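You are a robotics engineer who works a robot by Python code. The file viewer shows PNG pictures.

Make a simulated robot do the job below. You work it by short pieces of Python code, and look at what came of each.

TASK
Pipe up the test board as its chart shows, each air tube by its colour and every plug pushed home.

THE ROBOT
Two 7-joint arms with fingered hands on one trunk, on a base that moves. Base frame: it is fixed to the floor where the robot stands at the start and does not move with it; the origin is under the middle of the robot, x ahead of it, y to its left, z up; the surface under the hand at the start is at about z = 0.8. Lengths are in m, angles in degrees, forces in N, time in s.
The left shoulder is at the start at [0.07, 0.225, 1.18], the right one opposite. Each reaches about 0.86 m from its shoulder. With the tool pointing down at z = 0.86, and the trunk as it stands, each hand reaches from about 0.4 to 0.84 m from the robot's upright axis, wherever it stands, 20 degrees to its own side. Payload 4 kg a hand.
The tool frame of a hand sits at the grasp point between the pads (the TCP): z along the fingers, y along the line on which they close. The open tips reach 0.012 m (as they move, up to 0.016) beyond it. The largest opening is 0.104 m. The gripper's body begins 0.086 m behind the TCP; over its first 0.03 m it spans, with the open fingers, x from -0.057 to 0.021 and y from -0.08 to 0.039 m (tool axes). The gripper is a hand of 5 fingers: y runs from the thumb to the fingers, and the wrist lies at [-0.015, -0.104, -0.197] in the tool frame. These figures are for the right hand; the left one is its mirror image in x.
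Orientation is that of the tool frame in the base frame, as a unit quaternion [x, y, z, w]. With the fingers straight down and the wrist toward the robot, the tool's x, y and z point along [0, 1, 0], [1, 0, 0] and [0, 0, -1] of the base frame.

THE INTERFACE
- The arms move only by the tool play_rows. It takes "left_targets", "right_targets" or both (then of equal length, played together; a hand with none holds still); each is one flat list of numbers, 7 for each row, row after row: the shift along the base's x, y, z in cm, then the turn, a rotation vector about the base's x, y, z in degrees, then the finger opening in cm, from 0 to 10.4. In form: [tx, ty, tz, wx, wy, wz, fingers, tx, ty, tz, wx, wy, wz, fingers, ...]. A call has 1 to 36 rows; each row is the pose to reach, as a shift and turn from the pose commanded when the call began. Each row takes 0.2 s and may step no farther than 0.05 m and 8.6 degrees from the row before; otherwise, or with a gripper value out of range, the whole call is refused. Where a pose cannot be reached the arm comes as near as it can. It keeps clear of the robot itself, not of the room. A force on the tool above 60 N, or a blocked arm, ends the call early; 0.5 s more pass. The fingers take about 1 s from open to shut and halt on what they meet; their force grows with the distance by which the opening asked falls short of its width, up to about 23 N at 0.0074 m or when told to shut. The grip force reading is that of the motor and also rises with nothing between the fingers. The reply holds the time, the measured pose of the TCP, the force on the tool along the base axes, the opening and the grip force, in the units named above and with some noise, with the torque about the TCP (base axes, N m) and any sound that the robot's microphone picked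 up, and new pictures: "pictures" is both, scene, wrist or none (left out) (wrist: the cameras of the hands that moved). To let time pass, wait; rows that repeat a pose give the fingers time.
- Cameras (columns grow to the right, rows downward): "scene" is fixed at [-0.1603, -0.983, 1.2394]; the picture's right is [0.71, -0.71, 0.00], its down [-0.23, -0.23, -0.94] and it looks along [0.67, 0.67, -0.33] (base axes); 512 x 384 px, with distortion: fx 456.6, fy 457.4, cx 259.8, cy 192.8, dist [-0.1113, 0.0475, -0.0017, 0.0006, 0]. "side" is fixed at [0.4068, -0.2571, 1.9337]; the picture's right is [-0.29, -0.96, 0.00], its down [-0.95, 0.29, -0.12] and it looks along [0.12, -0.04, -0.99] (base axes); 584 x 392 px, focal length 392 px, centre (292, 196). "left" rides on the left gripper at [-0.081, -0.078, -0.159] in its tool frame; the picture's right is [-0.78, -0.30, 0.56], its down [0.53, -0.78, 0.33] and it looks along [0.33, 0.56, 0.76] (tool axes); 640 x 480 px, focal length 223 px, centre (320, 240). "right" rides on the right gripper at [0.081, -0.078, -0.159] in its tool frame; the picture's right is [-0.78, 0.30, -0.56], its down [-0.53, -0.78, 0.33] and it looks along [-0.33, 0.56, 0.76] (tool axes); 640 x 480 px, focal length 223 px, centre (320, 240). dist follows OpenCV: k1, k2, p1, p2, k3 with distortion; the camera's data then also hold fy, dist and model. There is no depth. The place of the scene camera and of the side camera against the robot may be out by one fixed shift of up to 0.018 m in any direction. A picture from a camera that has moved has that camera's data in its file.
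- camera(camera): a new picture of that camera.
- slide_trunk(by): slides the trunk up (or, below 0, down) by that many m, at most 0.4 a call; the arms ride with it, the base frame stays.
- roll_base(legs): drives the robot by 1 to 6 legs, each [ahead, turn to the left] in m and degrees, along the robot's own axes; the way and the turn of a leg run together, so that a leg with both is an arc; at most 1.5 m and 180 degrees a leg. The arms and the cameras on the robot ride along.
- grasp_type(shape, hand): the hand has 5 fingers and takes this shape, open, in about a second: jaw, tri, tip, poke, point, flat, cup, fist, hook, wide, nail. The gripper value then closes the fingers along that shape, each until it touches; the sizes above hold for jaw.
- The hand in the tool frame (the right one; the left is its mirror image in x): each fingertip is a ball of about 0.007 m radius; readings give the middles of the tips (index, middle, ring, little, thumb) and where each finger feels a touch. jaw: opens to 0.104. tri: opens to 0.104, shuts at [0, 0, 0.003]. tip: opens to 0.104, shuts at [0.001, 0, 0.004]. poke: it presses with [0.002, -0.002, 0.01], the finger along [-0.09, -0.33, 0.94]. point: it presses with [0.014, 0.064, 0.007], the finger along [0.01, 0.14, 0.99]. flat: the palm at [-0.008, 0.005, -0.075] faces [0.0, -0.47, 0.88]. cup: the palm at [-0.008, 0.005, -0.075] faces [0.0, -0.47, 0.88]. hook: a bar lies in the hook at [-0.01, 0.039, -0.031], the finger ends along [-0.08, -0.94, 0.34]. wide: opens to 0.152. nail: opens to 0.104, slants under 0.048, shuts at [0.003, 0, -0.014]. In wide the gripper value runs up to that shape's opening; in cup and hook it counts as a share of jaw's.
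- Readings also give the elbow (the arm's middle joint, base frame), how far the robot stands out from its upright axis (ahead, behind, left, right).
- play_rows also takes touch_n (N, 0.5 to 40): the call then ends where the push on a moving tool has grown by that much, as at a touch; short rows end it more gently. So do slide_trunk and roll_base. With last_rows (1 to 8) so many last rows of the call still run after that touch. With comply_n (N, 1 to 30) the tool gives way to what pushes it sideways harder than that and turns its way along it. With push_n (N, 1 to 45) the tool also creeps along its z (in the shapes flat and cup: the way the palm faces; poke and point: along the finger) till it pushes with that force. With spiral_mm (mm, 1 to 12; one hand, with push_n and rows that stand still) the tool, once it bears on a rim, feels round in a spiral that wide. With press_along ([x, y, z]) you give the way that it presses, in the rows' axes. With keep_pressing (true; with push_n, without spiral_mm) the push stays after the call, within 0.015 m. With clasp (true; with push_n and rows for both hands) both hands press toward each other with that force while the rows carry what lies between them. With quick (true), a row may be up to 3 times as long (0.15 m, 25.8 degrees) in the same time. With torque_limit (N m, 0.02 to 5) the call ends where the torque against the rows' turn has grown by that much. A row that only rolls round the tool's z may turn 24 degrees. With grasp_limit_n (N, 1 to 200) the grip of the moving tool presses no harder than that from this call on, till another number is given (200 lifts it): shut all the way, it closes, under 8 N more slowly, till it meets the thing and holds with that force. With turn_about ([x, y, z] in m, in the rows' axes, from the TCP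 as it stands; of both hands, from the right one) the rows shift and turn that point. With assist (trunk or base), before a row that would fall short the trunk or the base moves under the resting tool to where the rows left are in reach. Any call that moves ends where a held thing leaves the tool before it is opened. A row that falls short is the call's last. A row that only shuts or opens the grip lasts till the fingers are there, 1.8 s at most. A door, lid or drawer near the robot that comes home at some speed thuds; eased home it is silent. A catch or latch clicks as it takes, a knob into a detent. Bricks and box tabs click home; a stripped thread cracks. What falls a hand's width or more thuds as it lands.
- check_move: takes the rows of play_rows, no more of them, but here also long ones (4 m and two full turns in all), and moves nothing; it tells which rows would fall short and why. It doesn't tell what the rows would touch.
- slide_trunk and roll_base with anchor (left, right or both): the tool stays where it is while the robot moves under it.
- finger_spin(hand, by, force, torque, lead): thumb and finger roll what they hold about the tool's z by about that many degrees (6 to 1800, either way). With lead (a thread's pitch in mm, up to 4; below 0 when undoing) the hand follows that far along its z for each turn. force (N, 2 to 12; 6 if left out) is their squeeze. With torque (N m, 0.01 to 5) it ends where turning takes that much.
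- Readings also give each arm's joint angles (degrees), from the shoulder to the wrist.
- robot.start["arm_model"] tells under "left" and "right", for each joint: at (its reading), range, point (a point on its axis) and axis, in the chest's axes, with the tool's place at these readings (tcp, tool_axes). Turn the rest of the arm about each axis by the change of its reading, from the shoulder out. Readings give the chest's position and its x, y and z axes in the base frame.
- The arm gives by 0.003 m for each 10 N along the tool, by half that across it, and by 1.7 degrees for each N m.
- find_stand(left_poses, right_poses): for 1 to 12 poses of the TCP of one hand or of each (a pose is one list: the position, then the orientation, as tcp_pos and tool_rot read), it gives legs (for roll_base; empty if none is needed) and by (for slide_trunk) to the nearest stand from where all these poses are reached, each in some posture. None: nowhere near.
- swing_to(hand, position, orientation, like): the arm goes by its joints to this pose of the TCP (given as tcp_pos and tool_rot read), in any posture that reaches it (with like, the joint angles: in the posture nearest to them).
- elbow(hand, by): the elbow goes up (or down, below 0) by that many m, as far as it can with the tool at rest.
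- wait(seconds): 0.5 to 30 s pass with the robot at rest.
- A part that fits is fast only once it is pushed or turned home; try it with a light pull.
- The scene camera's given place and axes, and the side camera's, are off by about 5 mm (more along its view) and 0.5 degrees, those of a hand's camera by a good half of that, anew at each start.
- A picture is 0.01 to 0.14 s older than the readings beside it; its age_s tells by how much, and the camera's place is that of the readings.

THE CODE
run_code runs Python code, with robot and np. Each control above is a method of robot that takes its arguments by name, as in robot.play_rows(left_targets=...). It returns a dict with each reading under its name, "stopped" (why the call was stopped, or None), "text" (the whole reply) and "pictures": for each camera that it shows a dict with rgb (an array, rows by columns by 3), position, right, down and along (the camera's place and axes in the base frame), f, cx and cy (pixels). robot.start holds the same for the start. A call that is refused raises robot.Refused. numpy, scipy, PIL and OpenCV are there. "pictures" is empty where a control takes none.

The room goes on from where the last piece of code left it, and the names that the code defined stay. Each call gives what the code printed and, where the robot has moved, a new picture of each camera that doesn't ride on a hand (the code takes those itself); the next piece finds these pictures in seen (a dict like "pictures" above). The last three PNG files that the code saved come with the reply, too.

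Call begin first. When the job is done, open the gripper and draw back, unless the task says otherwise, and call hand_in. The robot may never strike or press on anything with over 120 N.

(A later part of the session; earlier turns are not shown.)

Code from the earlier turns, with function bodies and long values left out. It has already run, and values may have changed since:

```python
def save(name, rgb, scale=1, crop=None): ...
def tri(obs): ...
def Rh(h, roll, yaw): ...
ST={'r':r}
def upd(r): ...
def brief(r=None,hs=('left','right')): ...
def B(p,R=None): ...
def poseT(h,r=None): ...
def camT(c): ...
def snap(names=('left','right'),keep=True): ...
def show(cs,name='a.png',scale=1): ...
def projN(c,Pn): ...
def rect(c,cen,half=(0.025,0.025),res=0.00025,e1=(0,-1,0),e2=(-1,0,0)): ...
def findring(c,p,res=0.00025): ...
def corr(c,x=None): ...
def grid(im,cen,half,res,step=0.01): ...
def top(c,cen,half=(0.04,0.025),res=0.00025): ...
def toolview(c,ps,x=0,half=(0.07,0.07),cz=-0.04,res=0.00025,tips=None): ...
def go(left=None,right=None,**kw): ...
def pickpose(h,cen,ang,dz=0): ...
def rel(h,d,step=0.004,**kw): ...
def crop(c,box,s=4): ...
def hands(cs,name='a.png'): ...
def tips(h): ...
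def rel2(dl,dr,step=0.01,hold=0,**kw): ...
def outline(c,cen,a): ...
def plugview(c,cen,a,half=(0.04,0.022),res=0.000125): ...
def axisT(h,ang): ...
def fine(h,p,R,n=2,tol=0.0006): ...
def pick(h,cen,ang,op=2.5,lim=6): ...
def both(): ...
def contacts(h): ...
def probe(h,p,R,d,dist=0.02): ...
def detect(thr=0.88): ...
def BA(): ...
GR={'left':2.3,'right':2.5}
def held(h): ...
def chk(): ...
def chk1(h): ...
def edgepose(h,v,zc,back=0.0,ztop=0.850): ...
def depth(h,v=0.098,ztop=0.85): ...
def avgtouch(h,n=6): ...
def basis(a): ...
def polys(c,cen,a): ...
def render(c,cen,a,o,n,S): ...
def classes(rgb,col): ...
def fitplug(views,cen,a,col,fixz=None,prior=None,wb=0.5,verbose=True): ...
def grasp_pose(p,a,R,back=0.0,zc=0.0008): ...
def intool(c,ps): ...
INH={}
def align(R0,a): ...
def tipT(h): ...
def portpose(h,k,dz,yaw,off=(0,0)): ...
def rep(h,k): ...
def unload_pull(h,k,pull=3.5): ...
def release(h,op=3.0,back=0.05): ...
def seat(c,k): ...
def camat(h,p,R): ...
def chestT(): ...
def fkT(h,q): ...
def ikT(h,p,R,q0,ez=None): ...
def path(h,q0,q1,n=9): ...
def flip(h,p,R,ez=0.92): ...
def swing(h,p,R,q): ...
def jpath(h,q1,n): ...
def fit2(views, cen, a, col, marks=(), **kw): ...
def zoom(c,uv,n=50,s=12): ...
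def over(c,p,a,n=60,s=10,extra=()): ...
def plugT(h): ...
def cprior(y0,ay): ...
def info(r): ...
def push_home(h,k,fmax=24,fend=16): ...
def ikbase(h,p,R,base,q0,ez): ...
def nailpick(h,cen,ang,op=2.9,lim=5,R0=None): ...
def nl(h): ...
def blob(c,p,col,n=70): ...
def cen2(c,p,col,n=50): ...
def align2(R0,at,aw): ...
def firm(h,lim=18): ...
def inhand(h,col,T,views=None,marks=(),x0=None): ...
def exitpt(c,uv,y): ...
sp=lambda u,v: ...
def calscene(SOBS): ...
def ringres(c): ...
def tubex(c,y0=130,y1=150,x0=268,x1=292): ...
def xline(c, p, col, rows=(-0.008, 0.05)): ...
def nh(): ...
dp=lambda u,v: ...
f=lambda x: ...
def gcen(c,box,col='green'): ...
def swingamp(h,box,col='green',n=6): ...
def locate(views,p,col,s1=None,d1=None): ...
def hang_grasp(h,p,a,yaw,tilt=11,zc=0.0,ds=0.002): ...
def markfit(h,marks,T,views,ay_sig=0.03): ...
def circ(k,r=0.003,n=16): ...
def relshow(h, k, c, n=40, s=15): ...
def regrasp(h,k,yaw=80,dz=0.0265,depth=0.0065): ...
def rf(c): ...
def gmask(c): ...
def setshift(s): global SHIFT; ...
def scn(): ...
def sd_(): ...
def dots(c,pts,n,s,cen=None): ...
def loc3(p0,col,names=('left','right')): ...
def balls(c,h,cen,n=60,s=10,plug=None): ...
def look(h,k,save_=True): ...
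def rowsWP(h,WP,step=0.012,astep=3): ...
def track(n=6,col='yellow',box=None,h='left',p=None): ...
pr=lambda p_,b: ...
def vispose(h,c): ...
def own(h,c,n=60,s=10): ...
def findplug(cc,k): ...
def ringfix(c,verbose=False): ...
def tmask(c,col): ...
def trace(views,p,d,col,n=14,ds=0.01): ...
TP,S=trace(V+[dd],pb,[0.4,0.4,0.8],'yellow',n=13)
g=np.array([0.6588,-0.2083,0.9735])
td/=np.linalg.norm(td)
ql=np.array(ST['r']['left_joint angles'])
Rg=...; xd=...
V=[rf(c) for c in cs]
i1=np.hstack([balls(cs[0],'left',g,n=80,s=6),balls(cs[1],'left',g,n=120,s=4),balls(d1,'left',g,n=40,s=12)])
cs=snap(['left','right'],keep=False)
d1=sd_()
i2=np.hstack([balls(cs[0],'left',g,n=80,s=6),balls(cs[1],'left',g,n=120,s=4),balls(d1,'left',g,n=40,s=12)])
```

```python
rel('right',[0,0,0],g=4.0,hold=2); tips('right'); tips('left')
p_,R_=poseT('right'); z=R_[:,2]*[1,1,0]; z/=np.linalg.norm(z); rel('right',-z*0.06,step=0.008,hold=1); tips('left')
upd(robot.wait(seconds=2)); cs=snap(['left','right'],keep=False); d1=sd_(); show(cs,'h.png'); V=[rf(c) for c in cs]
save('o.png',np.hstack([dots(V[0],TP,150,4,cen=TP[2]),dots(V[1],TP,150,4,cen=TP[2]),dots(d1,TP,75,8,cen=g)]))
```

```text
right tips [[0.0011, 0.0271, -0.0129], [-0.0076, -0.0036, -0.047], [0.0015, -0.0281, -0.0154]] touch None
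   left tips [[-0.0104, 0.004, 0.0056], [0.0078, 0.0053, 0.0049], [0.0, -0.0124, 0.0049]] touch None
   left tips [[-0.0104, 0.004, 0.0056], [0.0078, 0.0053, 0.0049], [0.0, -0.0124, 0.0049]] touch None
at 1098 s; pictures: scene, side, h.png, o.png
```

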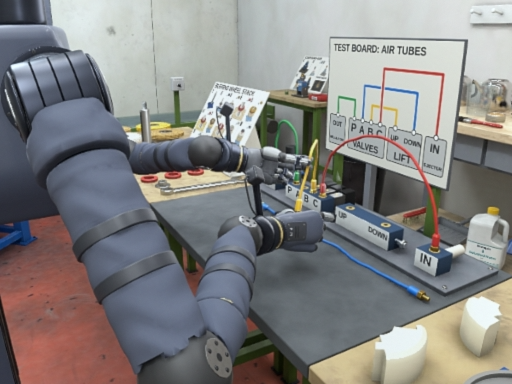

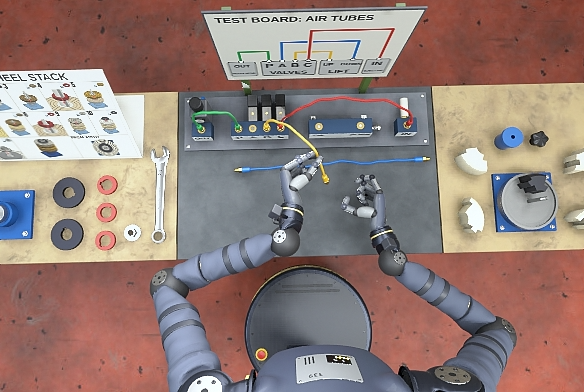

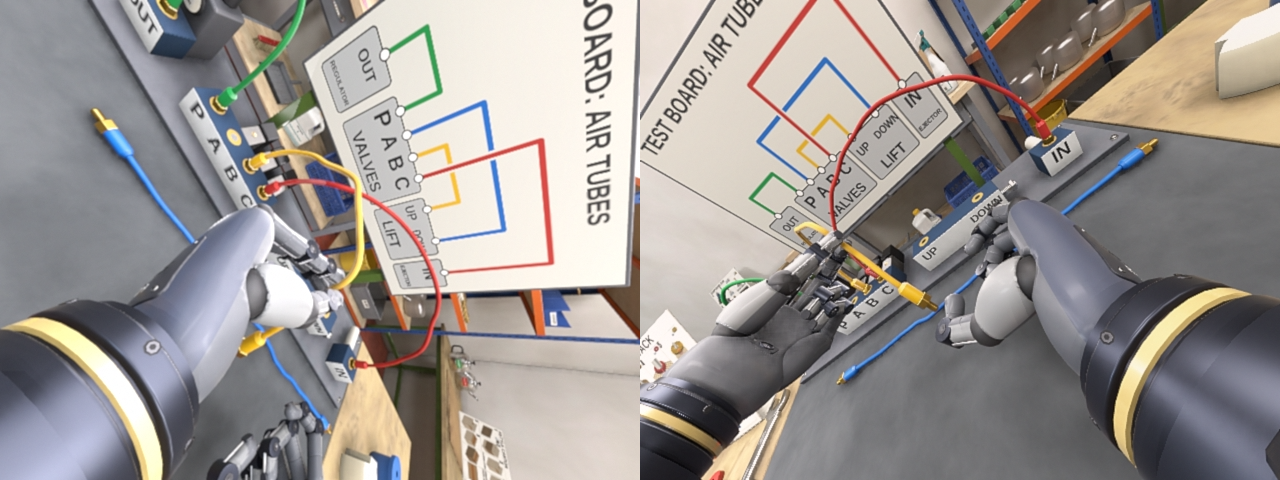

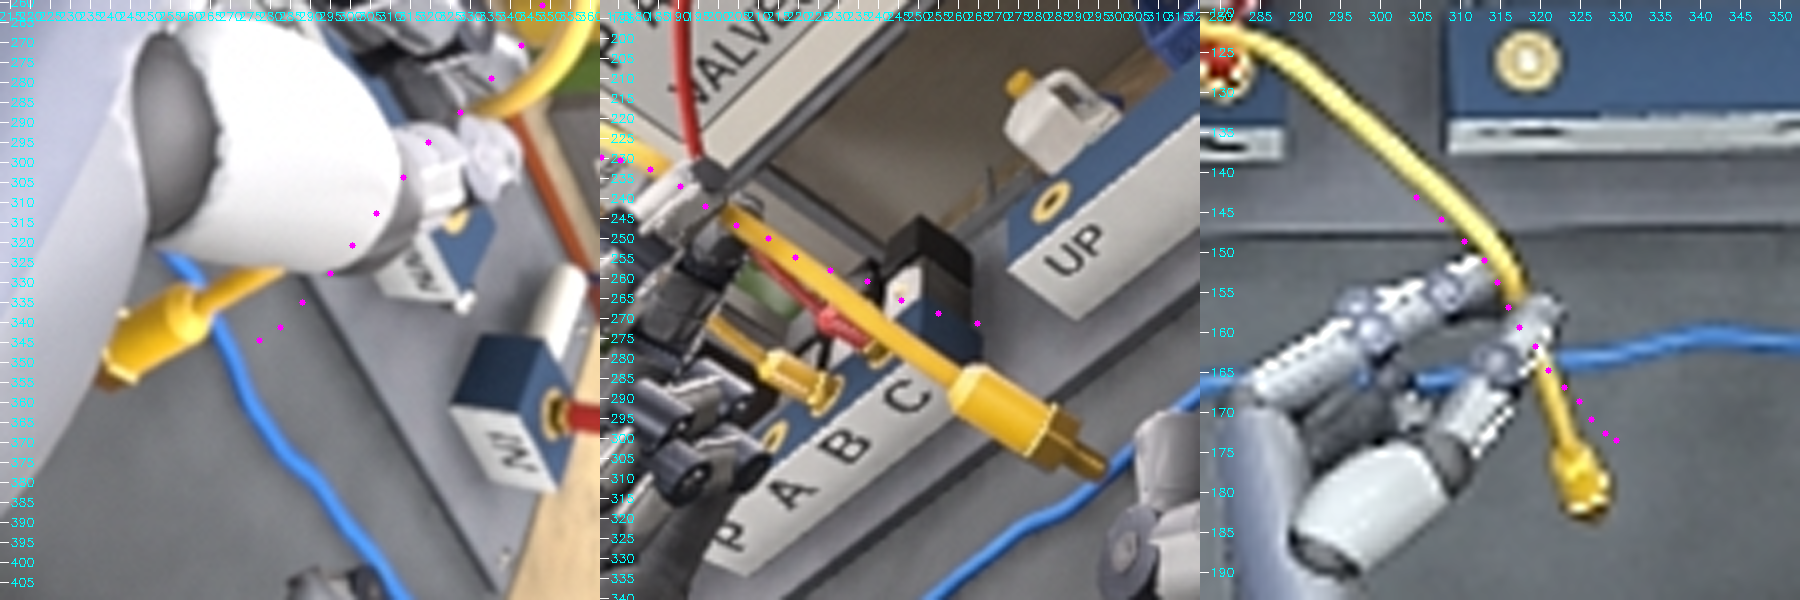

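```python
go(right=(np.array([0.60,-0.42,1.0]),Rh('right',70,35)),step=0.015,astep=4)
go(left=(np.array([0.665,-0.21,0.995]),Rh('left',84,30)),step=0.004,astep=1.5,hold=1); tips('left')
upd(robot.grasp_type(shape='tri',hand='right')); GR['right']=3.2; rel('right',[0,0,0],hold=2); both()
q1=flip('right',[0.62,-0.42,1.0],Rh('right',82,35),ez=0.95)
```

```text
left tips [[-0.0104, 0.004, 0.0056], [0.0079, 0.0038, 0.0054], [0.0001, -0.0127, 0.0038]] touch None
t 1108.1 stopped None
  left pT [ 0.6631 -0.2112  0.9944] F [0.23, 0.13, -0.37] w 0.0 g 3.8 q [ 47.  35. -71. 114. 158.  50. -16.] elb [0.36 0.2  0.98]
  right pT [ 0.5977 -0.4195  0.9989] F [0.02, 0.04, 0.0] w 0.0317 g 0.0 q [ 18.  74. -38. 132.  -1. -35. 151.] elb [ 0.19 -0.74  1.08]
   left tips [[-0.0104, 0.004, 0.0056], [0.0079, 0.0038, 0.0054], [0.0001, -0.0127, 0.0038]] touch None
   right tips [[0.0086, 0.0237, 0.0043], [-0.0092, 0.0233, 0.0046], [-0.0001, -0.0242, 0.0031]] touch None
[ 18.5  74.3 -38.  132.   -1.2 -34.8 150.9] [  8.  64. -28. 125. 164.  26. -19.] 0.023595344038161357
[ 0.599 -0.42   1.   ] x [0.19 0.28 0.94] z [ 0.54  0.77 -0.34] elb [ 0.19 -0.74  1.08] wr [ 0.4  -0.52  1.05] dIN 0.24
[ 0.548 -0.355  0.976] x [0.18 0.32 0.93] z [ 0.18  0.92 -0.35] elb [ 0.19 -0.74  1.06] wr [ 0.41 -0.52  1.04] dIN 0.28
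[ 0.534 -0.33   1.023] x [-0.    0.13  0.99] z [ 0.08  0.99 -0.13] elb [ 0.19 -0.73  1.05] wr [ 0.41 -0.52  1.03] dIN 0.33
[ 0.576 -0.364  1.053] x [-0.11  0.01  0.99] z [0.31 0.95 0.02] elb [ 0.18 -0.72  1.03] wr [ 0.42 -0.52  1.02] dIN 0.3
[ 0.62 -0.42  1.  ] x [0.08 0.11 0.99] z [ 0.57  0.81 -0.14] elb [ 0.18 -0.72  1.02] wr [ 0.42 -0.52  1.01] dIN 0.22
at 1108 s; pictures: scene, side
```

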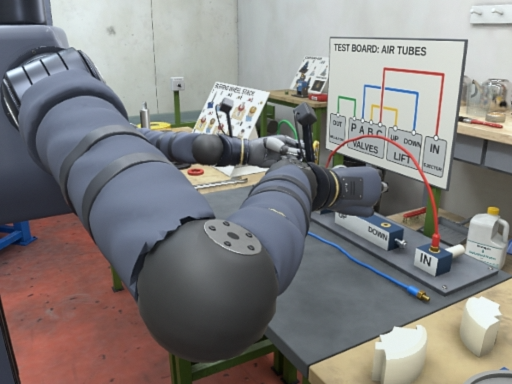

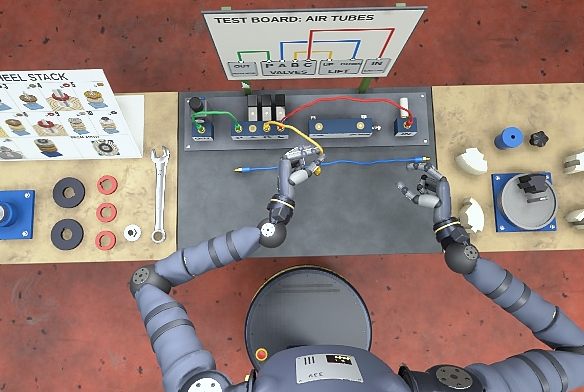

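```python
pt,Rt=np.array([0.63,-0.42,0.96]),Rh('right',84,38)
q1=flip('right',pt,Rt,ez=0.95)
swing('right',pt,Rt,q1); tips('left')
go(right=(np.array([0.63,-0.31,0.90]),Rh('right',83,12)),step=0.015,astep=3,hold=1); both()
cs=snap(['left','right'],keep=False); d1=sd_(); s1=scn(); show(cs,'h.png'); VA=rf(cs[1])
```

```text
[ 18.5  74.3 -38.  132.   -1.2 -34.8 150.9] [ -0.  50. -20. 120. 164.  22. -32.] 1.3618769440431624e-05
[ 0.599 -0.42   1.   ] x [0.19 0.28 0.94] z [ 0.54  0.77 -0.34] elb [ 0.19 -0.74  1.08] wr [ 0.4  -0.52  1.05] dIN 0.24
[ 0.554 -0.35   0.97 ] x [0.16 0.32 0.93] z [ 0.19  0.92 -0.35] elb [ 0.19 -0.73  1.04] wr [ 0.41 -0.51  1.03] dIN 0.28
[ 0.547 -0.325  1.011] x [-0.04  0.12  0.99] z [ 0.11  0.99 -0.11] elb [ 0.19 -0.71  1.01] wr [ 0.42 -0.51  1.01] dIN 0.32
[ 0.59  -0.363  1.029] x [-0.14  0.    0.99] z [0.36 0.93 0.05] elb [ 0.18 -0.69  0.98] wr [ 0.43 -0.51  0.99] dIN 0.28
[ 0.63 -0.42  0.96] x [0.06 0.08 0.99] z [ 0.61  0.78 -0.1 ] elb [ 0.16 -0.67  0.95] wr [ 0.43 -0.51  0.97] dIN 0.19
t 1112.0 stopped None
  right pT [ 0.6306 -0.4194  0.9596] F [-0.7, 0.1, -0.8] w 0.0317 g 0.0 q [  8.  59. -34. 120. 147.  27.  -6.] elb [ 0.19 -0.71  0.99]
   right tips [[0.0086, 0.0237, 0.0043], [-0.0092, 0.0233, 0.0046], [-0.0001, -0.0242, 0.0031]] touch None
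   left tips [[-0.0104, 0.004, 0.0056], [0.0079, 0.0038, 0.0054], [0.0001, -0.0127, 0.0038]] touch None
t 1114.3 stopped None
  left pT [ 0.6633 -0.2112  0.9949] F [0.6, -0.9, -0.2] w 0.0 g 4.2 q [ 47.  35. -71. 114. 158.  50. -17.] elb [0.36 0.2  0.98]
  right pT [ 0.6297 -0.3114  0.9018] F [0.4, 0.6, -0.8] w 0.0317 g 0.0 q [ 20.  48. -45. 103. 141.  -2.  -8.] elb [ 0.24 -0.66  0.95]
   left tips [[-0.0104, 0.004, 0.0056], [0.0079, 0.0038, 0.0054], [0.0001, -0.0127, 0.0038]] touch None
   right tips [[0.0086, 0.0237, 0.0043], [-0.0092, 0.0233, 0.0046], [-0.0001, -0.0242, 0.0031]] touch None
at 1114 s; pictures: scene, side, h.png
```

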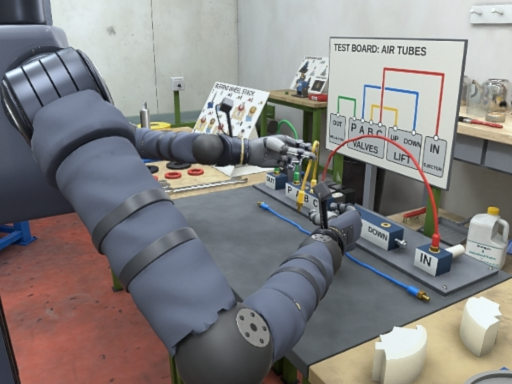

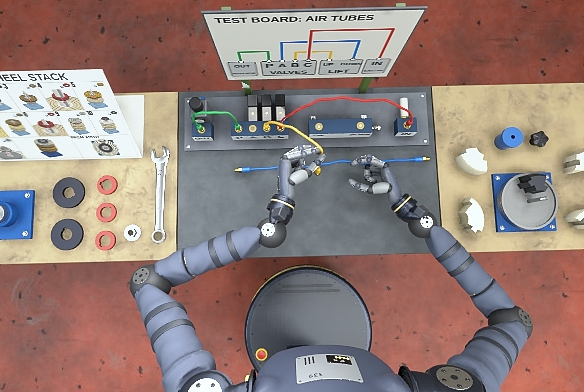

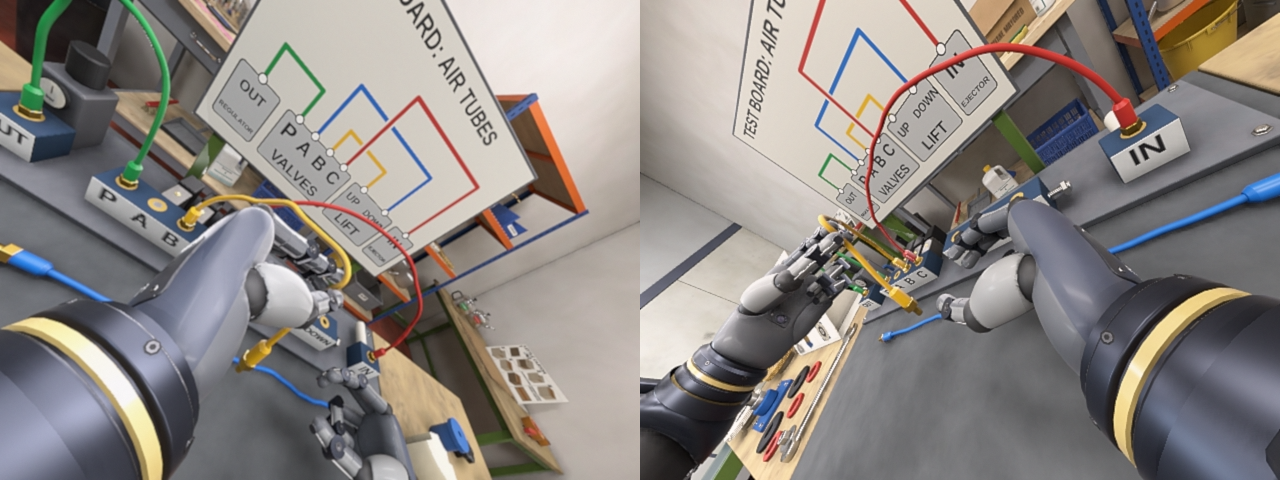

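```python
VL=rf(cs[0]); p0,res=tri([(VL,260,351),(VA,262,297),(corr(s1),300.5,197)]); print(p0,res)
pg,ag,im=fitplug([VL,VA,s1],p0,[-0.2,0,-1],'yellow'); print(pg,ag)
save('o.png',np.hstack([over(VL,pg,ag,n=50,s=10),over(VA,pg,ag,n=50,s=10),over(s1,pg,ag,n=25,s=20),over(d1,pg,ag,n=25,s=20)]))
```

```text
[ 0.6387 -0.2173  0.9017] [array([-1.3,  1.4]), array([-0.3, -0.3]), array([ 0.5, -0.2])]
[ 0.6382 -0.2164  0.9045] [-0.1707 -0.0009 -0.9853]
at 1114 s; pictures: o.png
```

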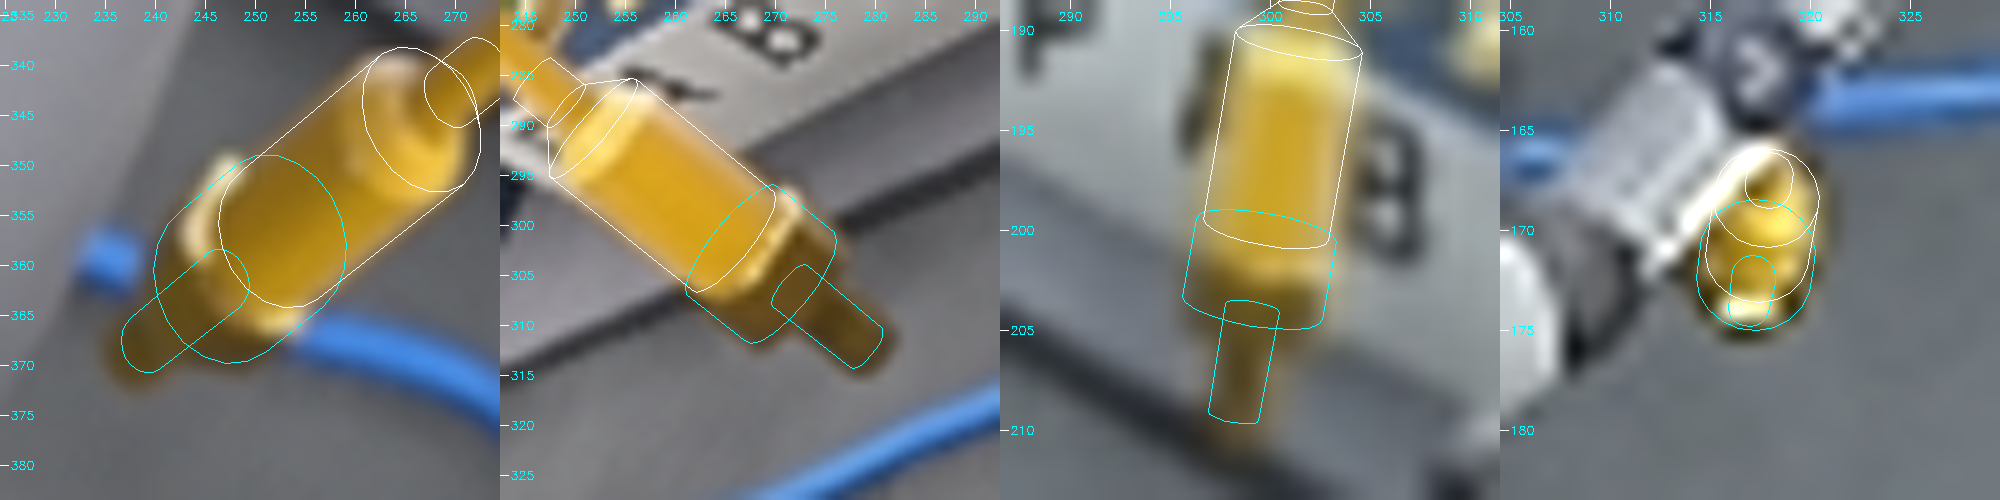

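```python
pg=pg+ag*0.002
go(right=(np.array([0.60,-0.275,0.91]),Rh('right',80,45)),step=0.012,astep=3)
hang_grasp('right',pg,ag,50,tilt=6,zc=0.0028,ds=0.0015); both()
cs=snap(['left','right'],keep=False); d1=sd_(); pv,Rv,V=vispose('right',cs[1]); print('vis in hand',Rv.T@(pg-pv))
save('o.png',np.hstack([balls(cs[0],'right',pg,n=75,s=8,plug=(pg,ag)),over(V,pg,ag),balls(d1,'right',pg,n=30,s=20,plug=(pg,ag))]))
```

```text
5 (array([ 0.0013, -0.001 ,  0.0022]), array([-0.995 ,  0.0042,  0.0997]))
t 1124.4 stopped None
  left pT [ 0.6633 -0.2111  0.9948] F [0.06, -0.12, -0.69] w 0.0 g 3.8 q [ 47.  35. -71. 114. 158.  50. -16.] elb [0.36 0.2  0.98]
  right pT [ 0.6366 -0.2187  0.9017] F [0.39, -0.08, 0.13] w 0.0317 g 0.0 q [ 22.  21. -57. 112. 145.  66. -27.] elb [ 0.27 -0.53  0.88]
   left tips [[-0.0104, 0.004, 0.0056], [0.0079, 0.0038, 0.0054], [0.0001, -0.0127, 0.0038]] touch None
   right tips [[0.0086, 0.0237, 0.0043], [-0.0092, 0.0233, 0.0046], [-0.0001, -0.0242, 0.0031]] touch None
vis in hand [ 0.0006 -0.0031  0.0004]
at 1124 s; pictures: scene, side, o.png
```

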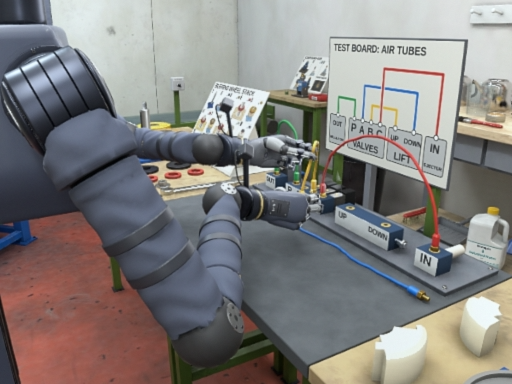

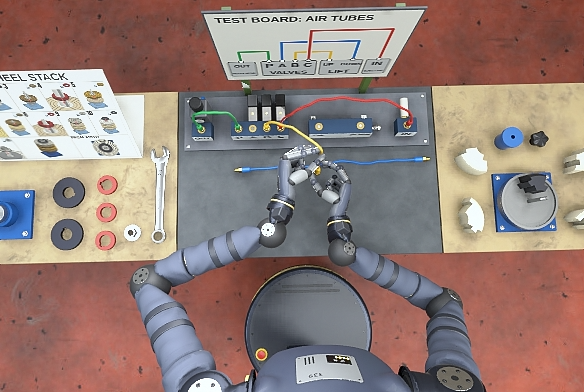

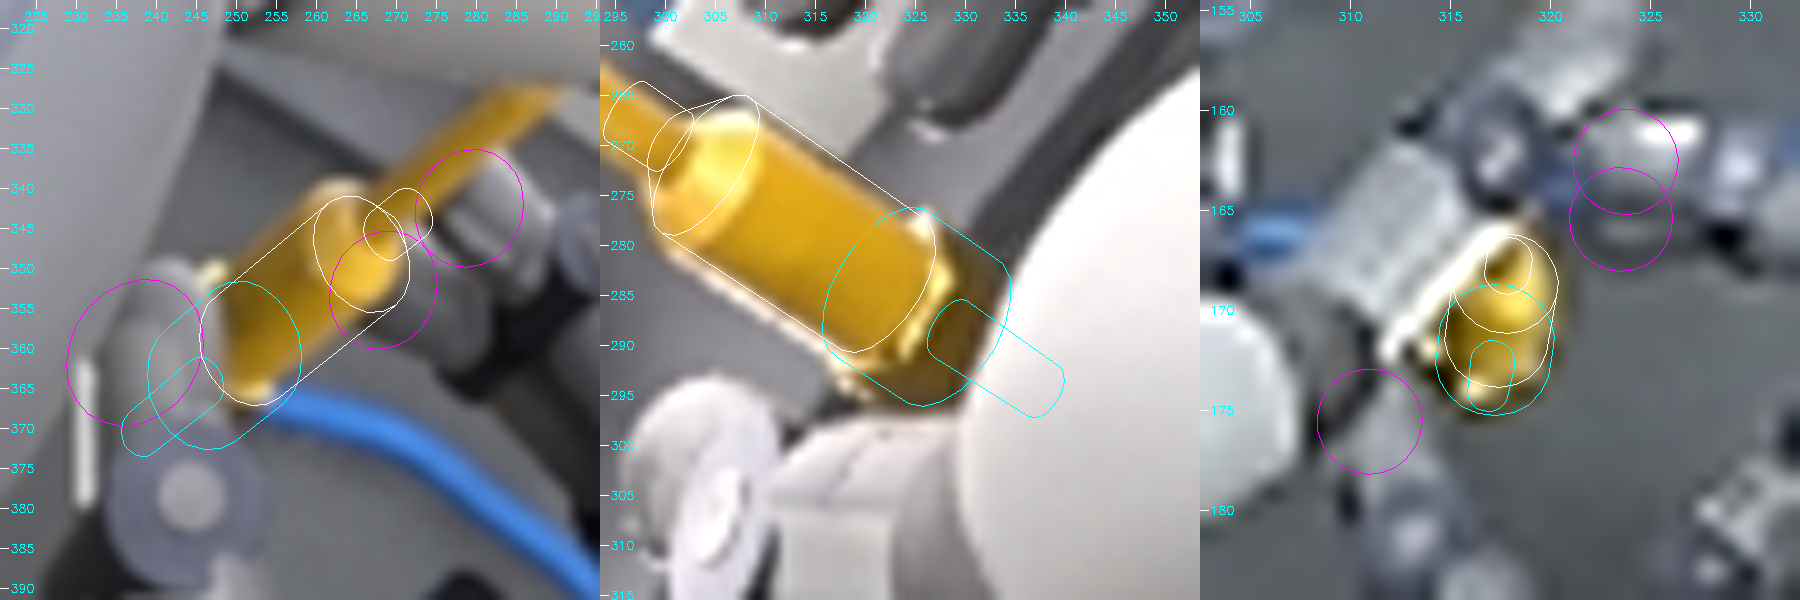

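```python
rel('right',[0,0,0],hold=2,g=0.0,grasp_limit_n=5); tips('right'); T=avgtouch('right',6); print(T)
cs=snap(['left','right'],keep=False); d1=sd_()
INH['right']=(np.array([0.0005,-0.0015,0.003]),np.array([-0.996,0.0,0.09]))
save('o.png',np.hstack([balls(cs[0],'right',pg,n=75,s=8,plug=plugT('right')),own('right',cs[1]),balls(d1,'right',pg,n=30,s=20,plug=plugT('right'))]))
```

```text
right tips [[0.0097, 0.0101, 0.0037], [-0.0082, 0.0113, 0.0033], [0.0001, -0.0141, 0.0025]] touch [[0.0076, 0.0062, 0.0038], [-0.0089, 0.0052, 0.004], None, None, [-0.0001, -0.0086, 0.0044]]
[[ 0.0088  0.0048  0.0042]
 [-0.0088  0.0058  0.004 ]
 [ 0.0001 -0.01    0.0042]]
at 1129 s; pictures: scene, side, o.png
```

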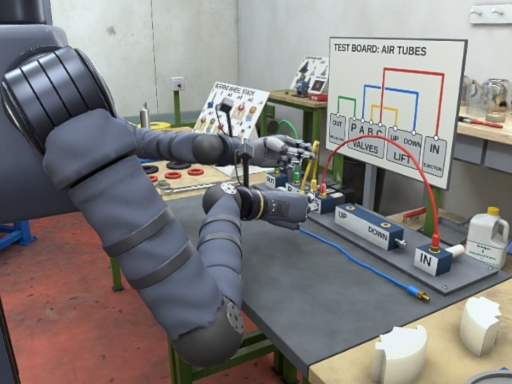

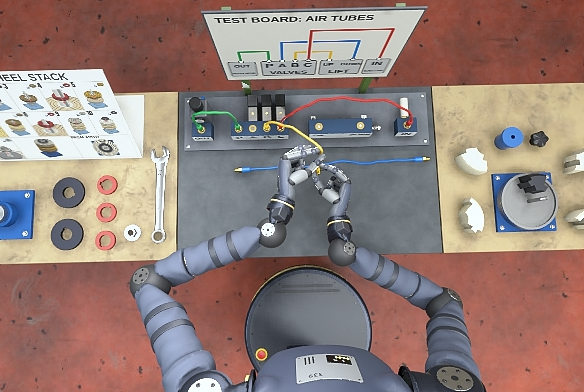

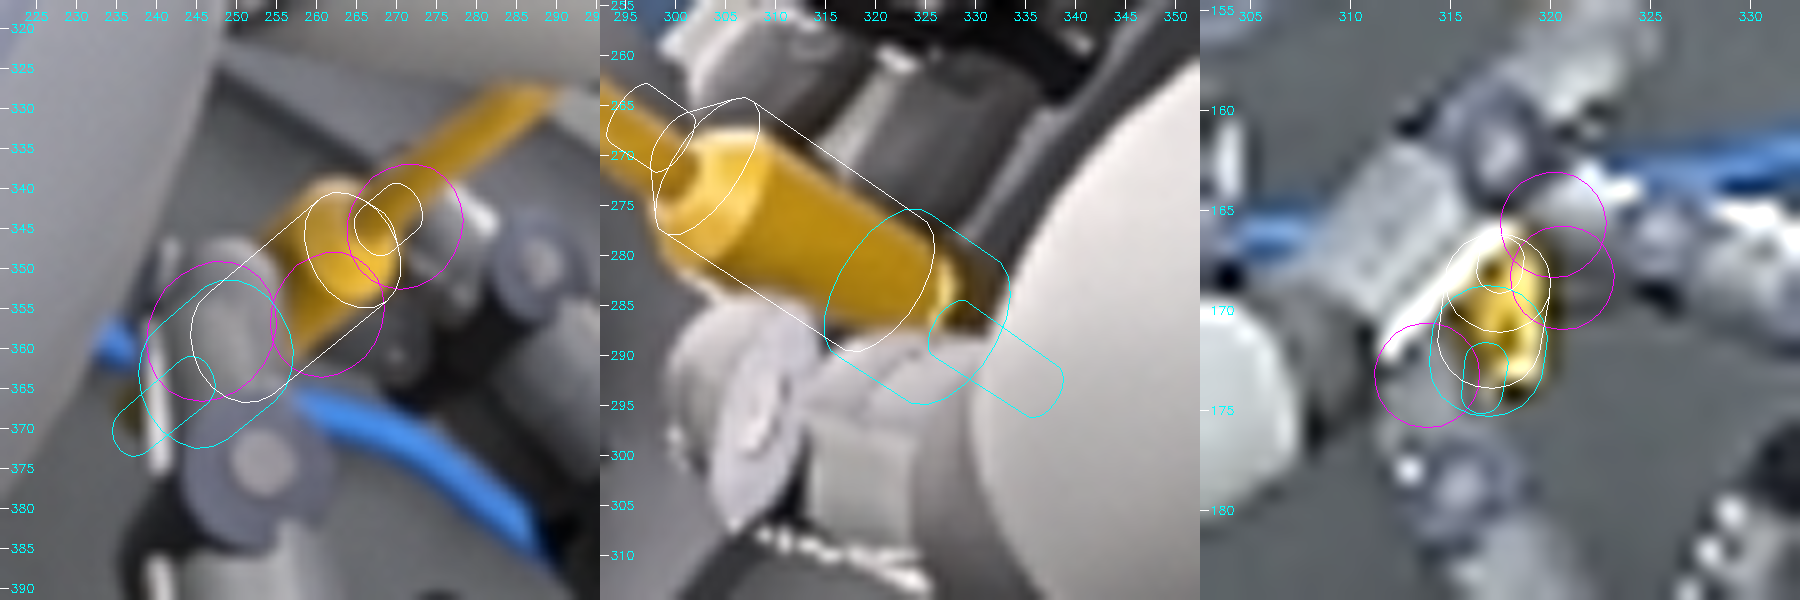

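```python
rel('right',[0,0,0],hold=3,grasp_limit_n=10); rel('right',[0,0,0],hold=3,grasp_limit_n=15); print(avgtouch('right',4)); chk1('right')
INH['right']=(np.array([-0.0008,-0.0023,0.0035]),np.array([-0.997,0.0,0.07]))
rel('left',[0,0,0],g=3.5,hold=2); p_,R_=poseT('left'); rel('left',[-0.045,0.04,0],step=0.008); chk1('right')
go(left=(np.array([0.63,-0.05,0.97]),Rh('left',82,35)),step=0.012,astep=3)
upd(robot.elbow(hand='right',by=0.04)); chk1('right')
pr_,Rr=portpose('right','UP',0.025,76)
go(right=(pr_+[-0.05,0,0.003],Rr),left=(np.array([0.68,-0.04,0.895]),Rh('left',80,42)),step=0.007,astep=2); chk1('right')
pr_,Rr=portpose('right','UP',0.014,76)
go(right=(pr_+[0,0,0.008],Rr),step=0.005); go(right=(pr_,Rr),step=0.004,hold=2); both(); chk1('right'); rep('right','UP')
look('right','UP'); show(ST['V'],'h.png')
```

```text
[[ 0.0103  0.0053  0.0043]
 [-0.009   0.006   0.0028]
 [ 0.0009 -0.01    0.0042]]
t 1146.9 stopped None
  left pT [ 0.6783 -0.0389  0.8926] F [0.11, 0.08, 0.46] w 0.0349 g 0.0 q [ 32.  52. -66. 108. 140.  43.   2.] elb [0.28 0.27 0.99]
  right pT [ 0.7713 -0.2302  0.9019] F [-0.02, -0.06, -0.5] w 0.0064 g 15.0 q [ 43.   4. -68.  70. 134.  80.   0.] elb [ 0.38 -0.43  0.93]
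   left tips [[-0.0085, 0.0246, 0.0041], [0.0092, 0.0246, 0.0035], [0.0002, -0.0258, 0.0029]] touch None
   right tips [[0.0081, 0.01, 0.0055], [-0.0077, 0.0114, 0.0044], [0.0004, -0.014, 0.0026]] touch [[0.0083, 0.0058, 0.004], [-0.008, 0.0059, 0.004], None, None, [-0.0002, -0.0089, 0.0045]]
right UP tip-port mm [ 1.5  0.6 14.3] axis [ 0.003 -0.003 -0.999] F [-0.  -0.1 -0.5] w 0.0064 g 15.0 | None []
{} {}
 vis tip-port [ 4.  -2.2 14.9]  read [ 1.5  0.6 14.3]
 J [array([-0.09, -0.58]), array([-0.45, -0.44]), array([ 0.6 , -0.26])] port px [414.9 345.4] tip px [424.6 340.2]
at 1147 s; pictures: scene, side, o.png, h.png
```

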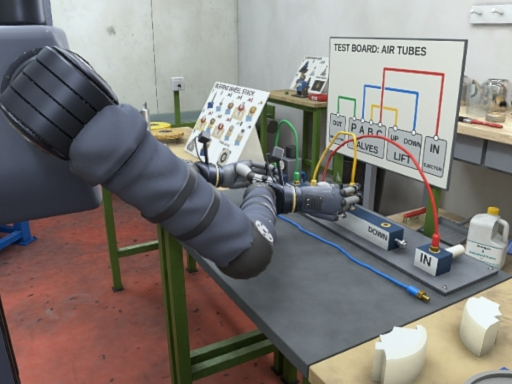

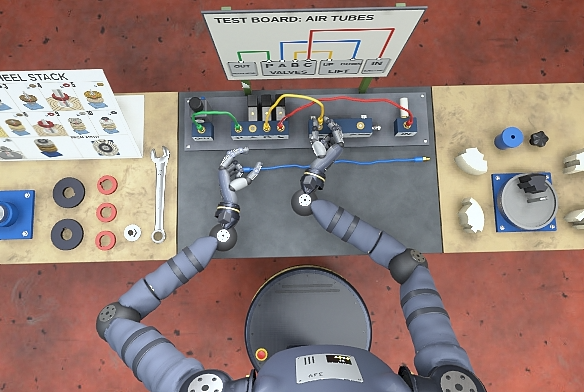

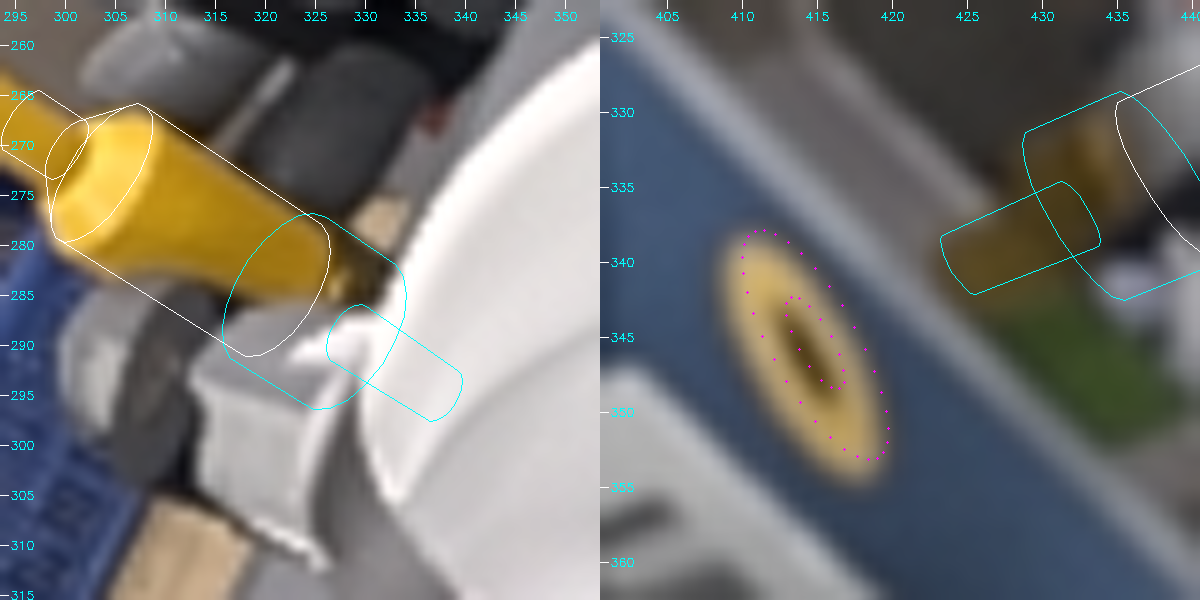

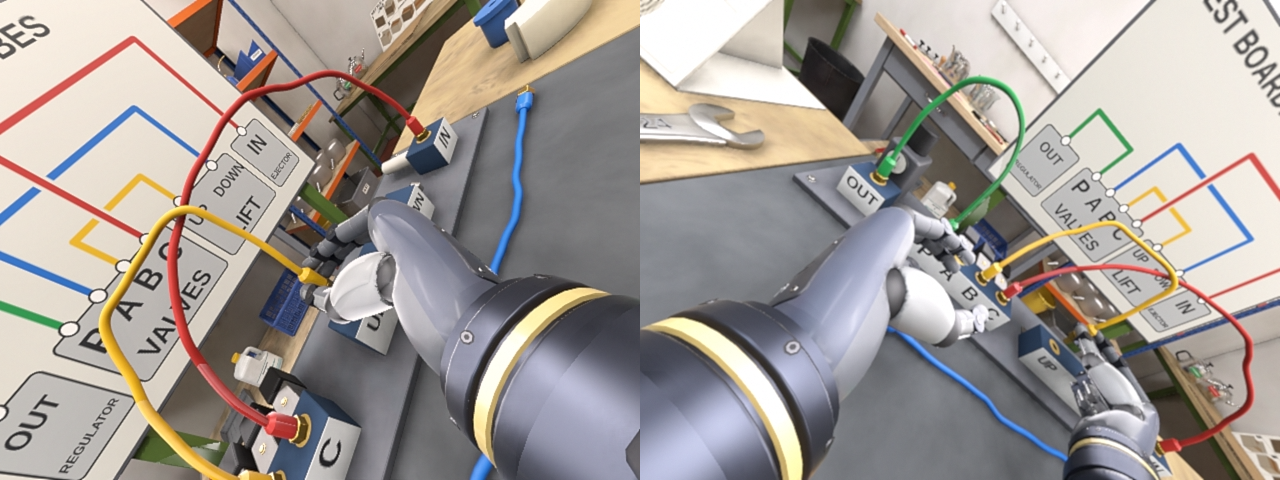

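```python
r=rel('right',[-0.0042,0.0024,-0.010],step=0.003,hold=2); rep('right','UP'); tips('right')
look('right','UP');
```

```text
right UP tip-port mm [-4.2  1.4  4.7] axis [ 0.002 -0.004 -0.999] F [-0.4 -0.4 -0.4] w 0.0064 g 15.2 | None []
   right tips [[0.0081, 0.01, 0.0055], [-0.0077, 0.0114, 0.0044], [0.0004, -0.014, 0.0026]] touch [[0.0076, 0.0065, 0.0042], [-0.0079, 0.0066, 0.0047], None, None, [0.0, -0.0093, 0.0041]]
{} {}
 vis tip-port [-1.7 -0.2  3.3]  read [-4.2  1.4  4.7]
 J [array([-0.09, -0.58]), array([-0.45, -0.44]), array([ 0.6 , -0.26])] port px [414.9 345.5] tip px [417.2 345.7]
at 1148 s; pictures: scene, side, o.png
```

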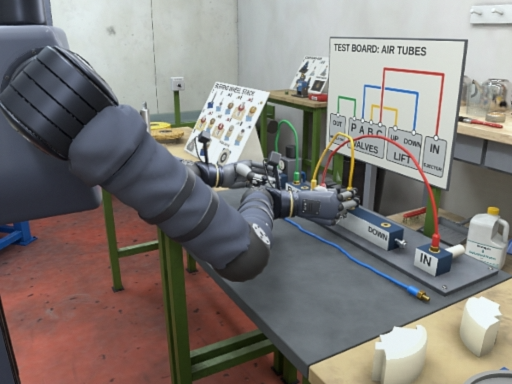

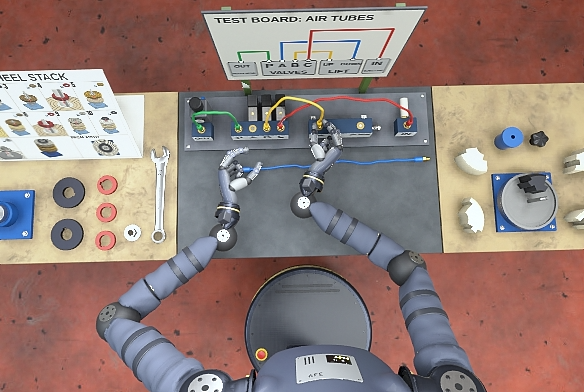

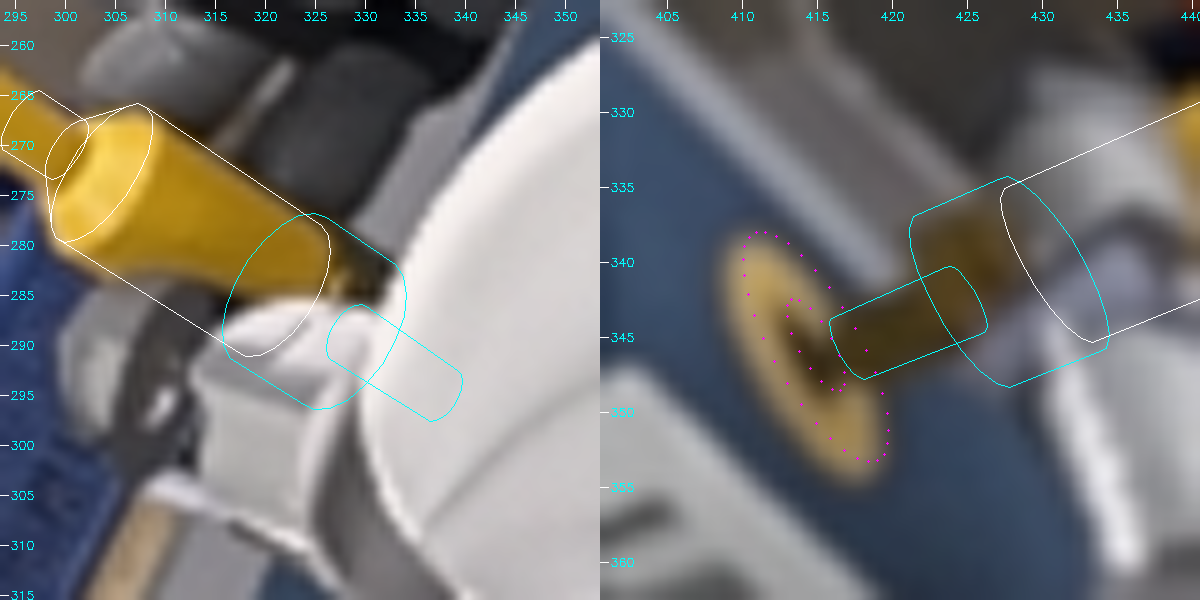

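```python
r=rel('right',[0.0015,0,-0.001],step=0.001,hold=2); rep('right','UP'); i1=look('right','UP')
r=rel('right',[0,0,-0.010],step=0.0012,touch_n=2.5); rep('right','UP'); tips('right'); i2=look('right','UP')
save('o.png',np.vstack([i1,i2]))
```

```text
right UP tip-port mm [-1.6  2.7  2.9] axis [ 0.002 -0.004 -0.999] F [-0.1 -0.5  0.1] w 0.0074 g 14.7 | None []
{} {}
 vis tip-port [-0.6  0.   2.7]  read [-1.6  2.7  2.9]
 J [array([-0.09, -0.58]), array([-0.45, -0.44]), array([ 0.6 , -0.26])] port px [414.9 345.4] tip px [416.6 345.1]
right UP tip-port mm [-2.5  3.9 -0.4] axis [ 0.003 -0.003 -0.999] F [-0.1 -0.   1.1] w 0.0074 g 14.8 | stopped in row 6 (right hand): the force on the tool changed by as much as was asked; the commanded pose now lies on the row's line, as far along as the tool got []
   right tips [[0.0081, 0.01, 0.0055], [-0.0077, 0.0114, 0.0044], [0.0004, -0.014, 0.0026]] touch [[0.0076, 0.0063, 0.004], [-0.0083, 0.0054, 0.0027], None, None, [0.0008, -0.0097, 0.0031]]
{} {}
 vis tip-port [-0.8  1.5 -0.7]  read [-2.5  3.9 -0.4]
 J [array([-0.09, -0.58]), array([-0.45, -0.44]), array([ 0.6 , -0.26])] port px [414.7 345.4] tip px [413.7 345.4]
at 1151 s; pictures: scene, side, o.png
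```

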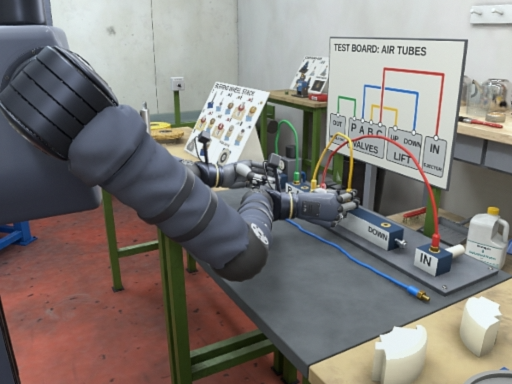

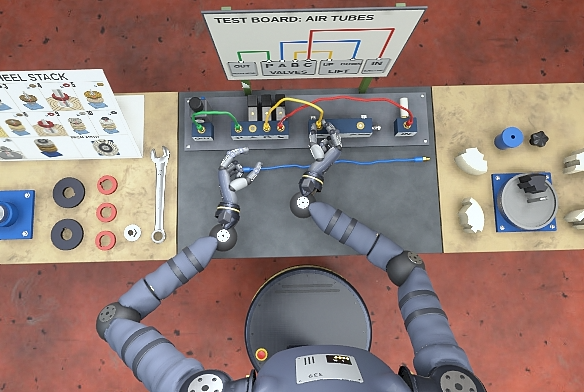

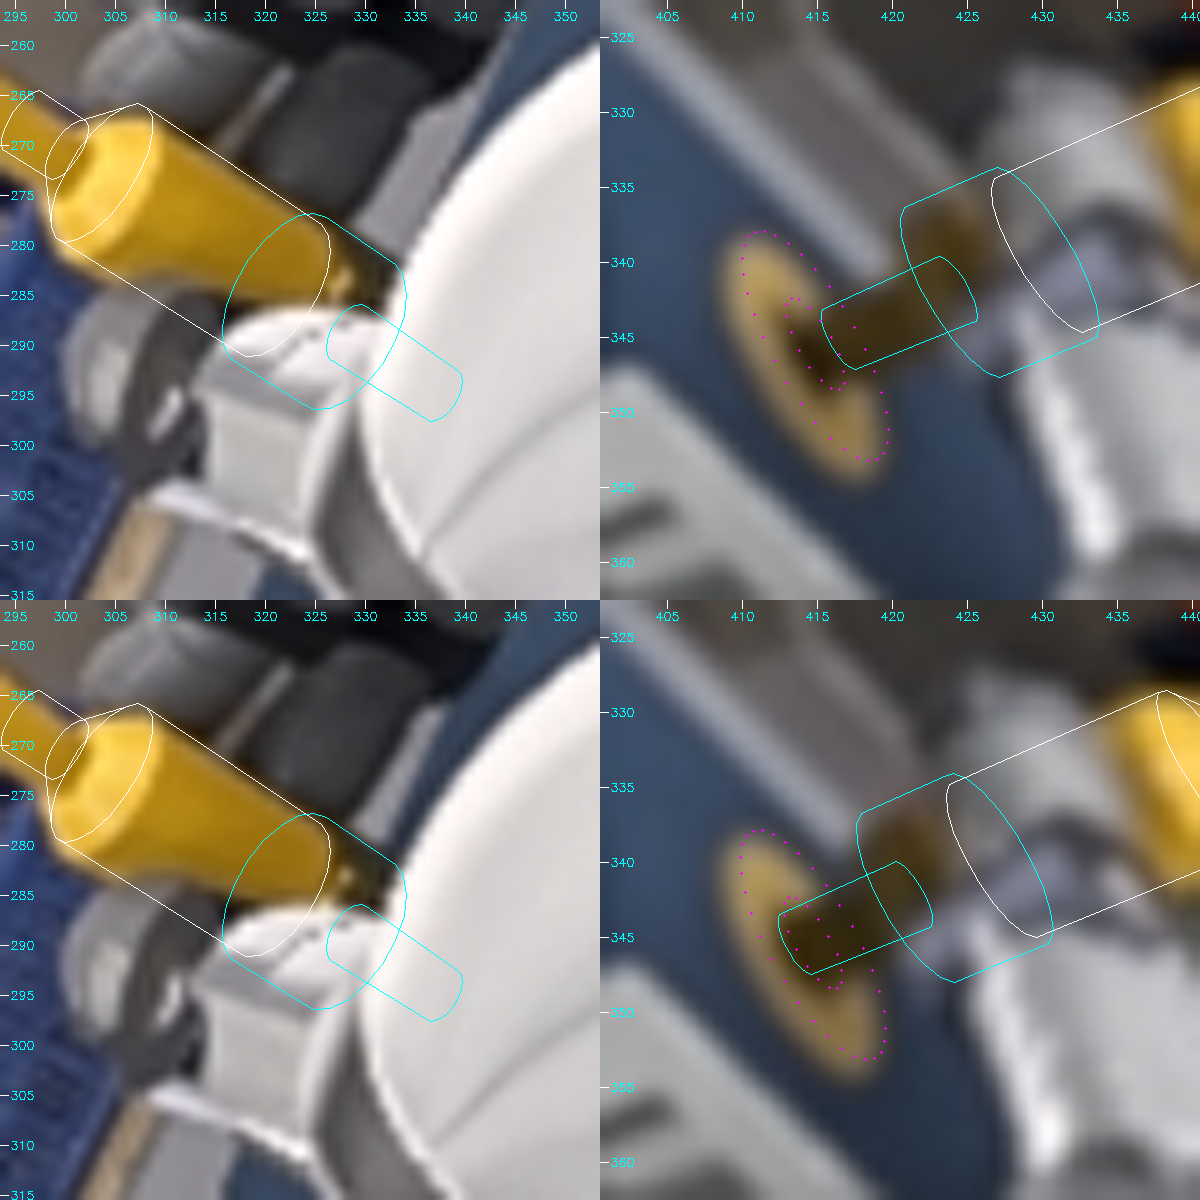

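```python
r=rel('right',[0,-0.0014,0],step=0.0004,hold=6,push_n=3,press_along=[0,0,-1]); rep('right','UP'); tips('right'); look('right','UP');
```

```text
right UP tip-port mm [-1.8  3.2  0.4] axis [ 0.003 -0.003 -0.999] F [-0.   0.6  2.5] w 0.0074 g 15.1 | None []
   right tips [[0.0081, 0.01, 0.0055], [-0.0077, 0.0114, 0.0044], [0.0004, -0.014, 0.0026]] touch [[0.0082, 0.0064, 0.0033], [-0.0082, 0.0056, 0.0031], None, None, [0.0, -0.0095, 0.0032]]
{} {}
 vis tip-port [-0.4  0.2 -0. ]  read [-1.8  3.2  0.4]
 J [array([-0.09, -0.58]), array([-0.45, -0.44]), array([ 0.6 , -0.26])] port px [414.8 345.4] tip px [414.7 345.5]
at 1153 s; pictures: scene, side, o.png
```

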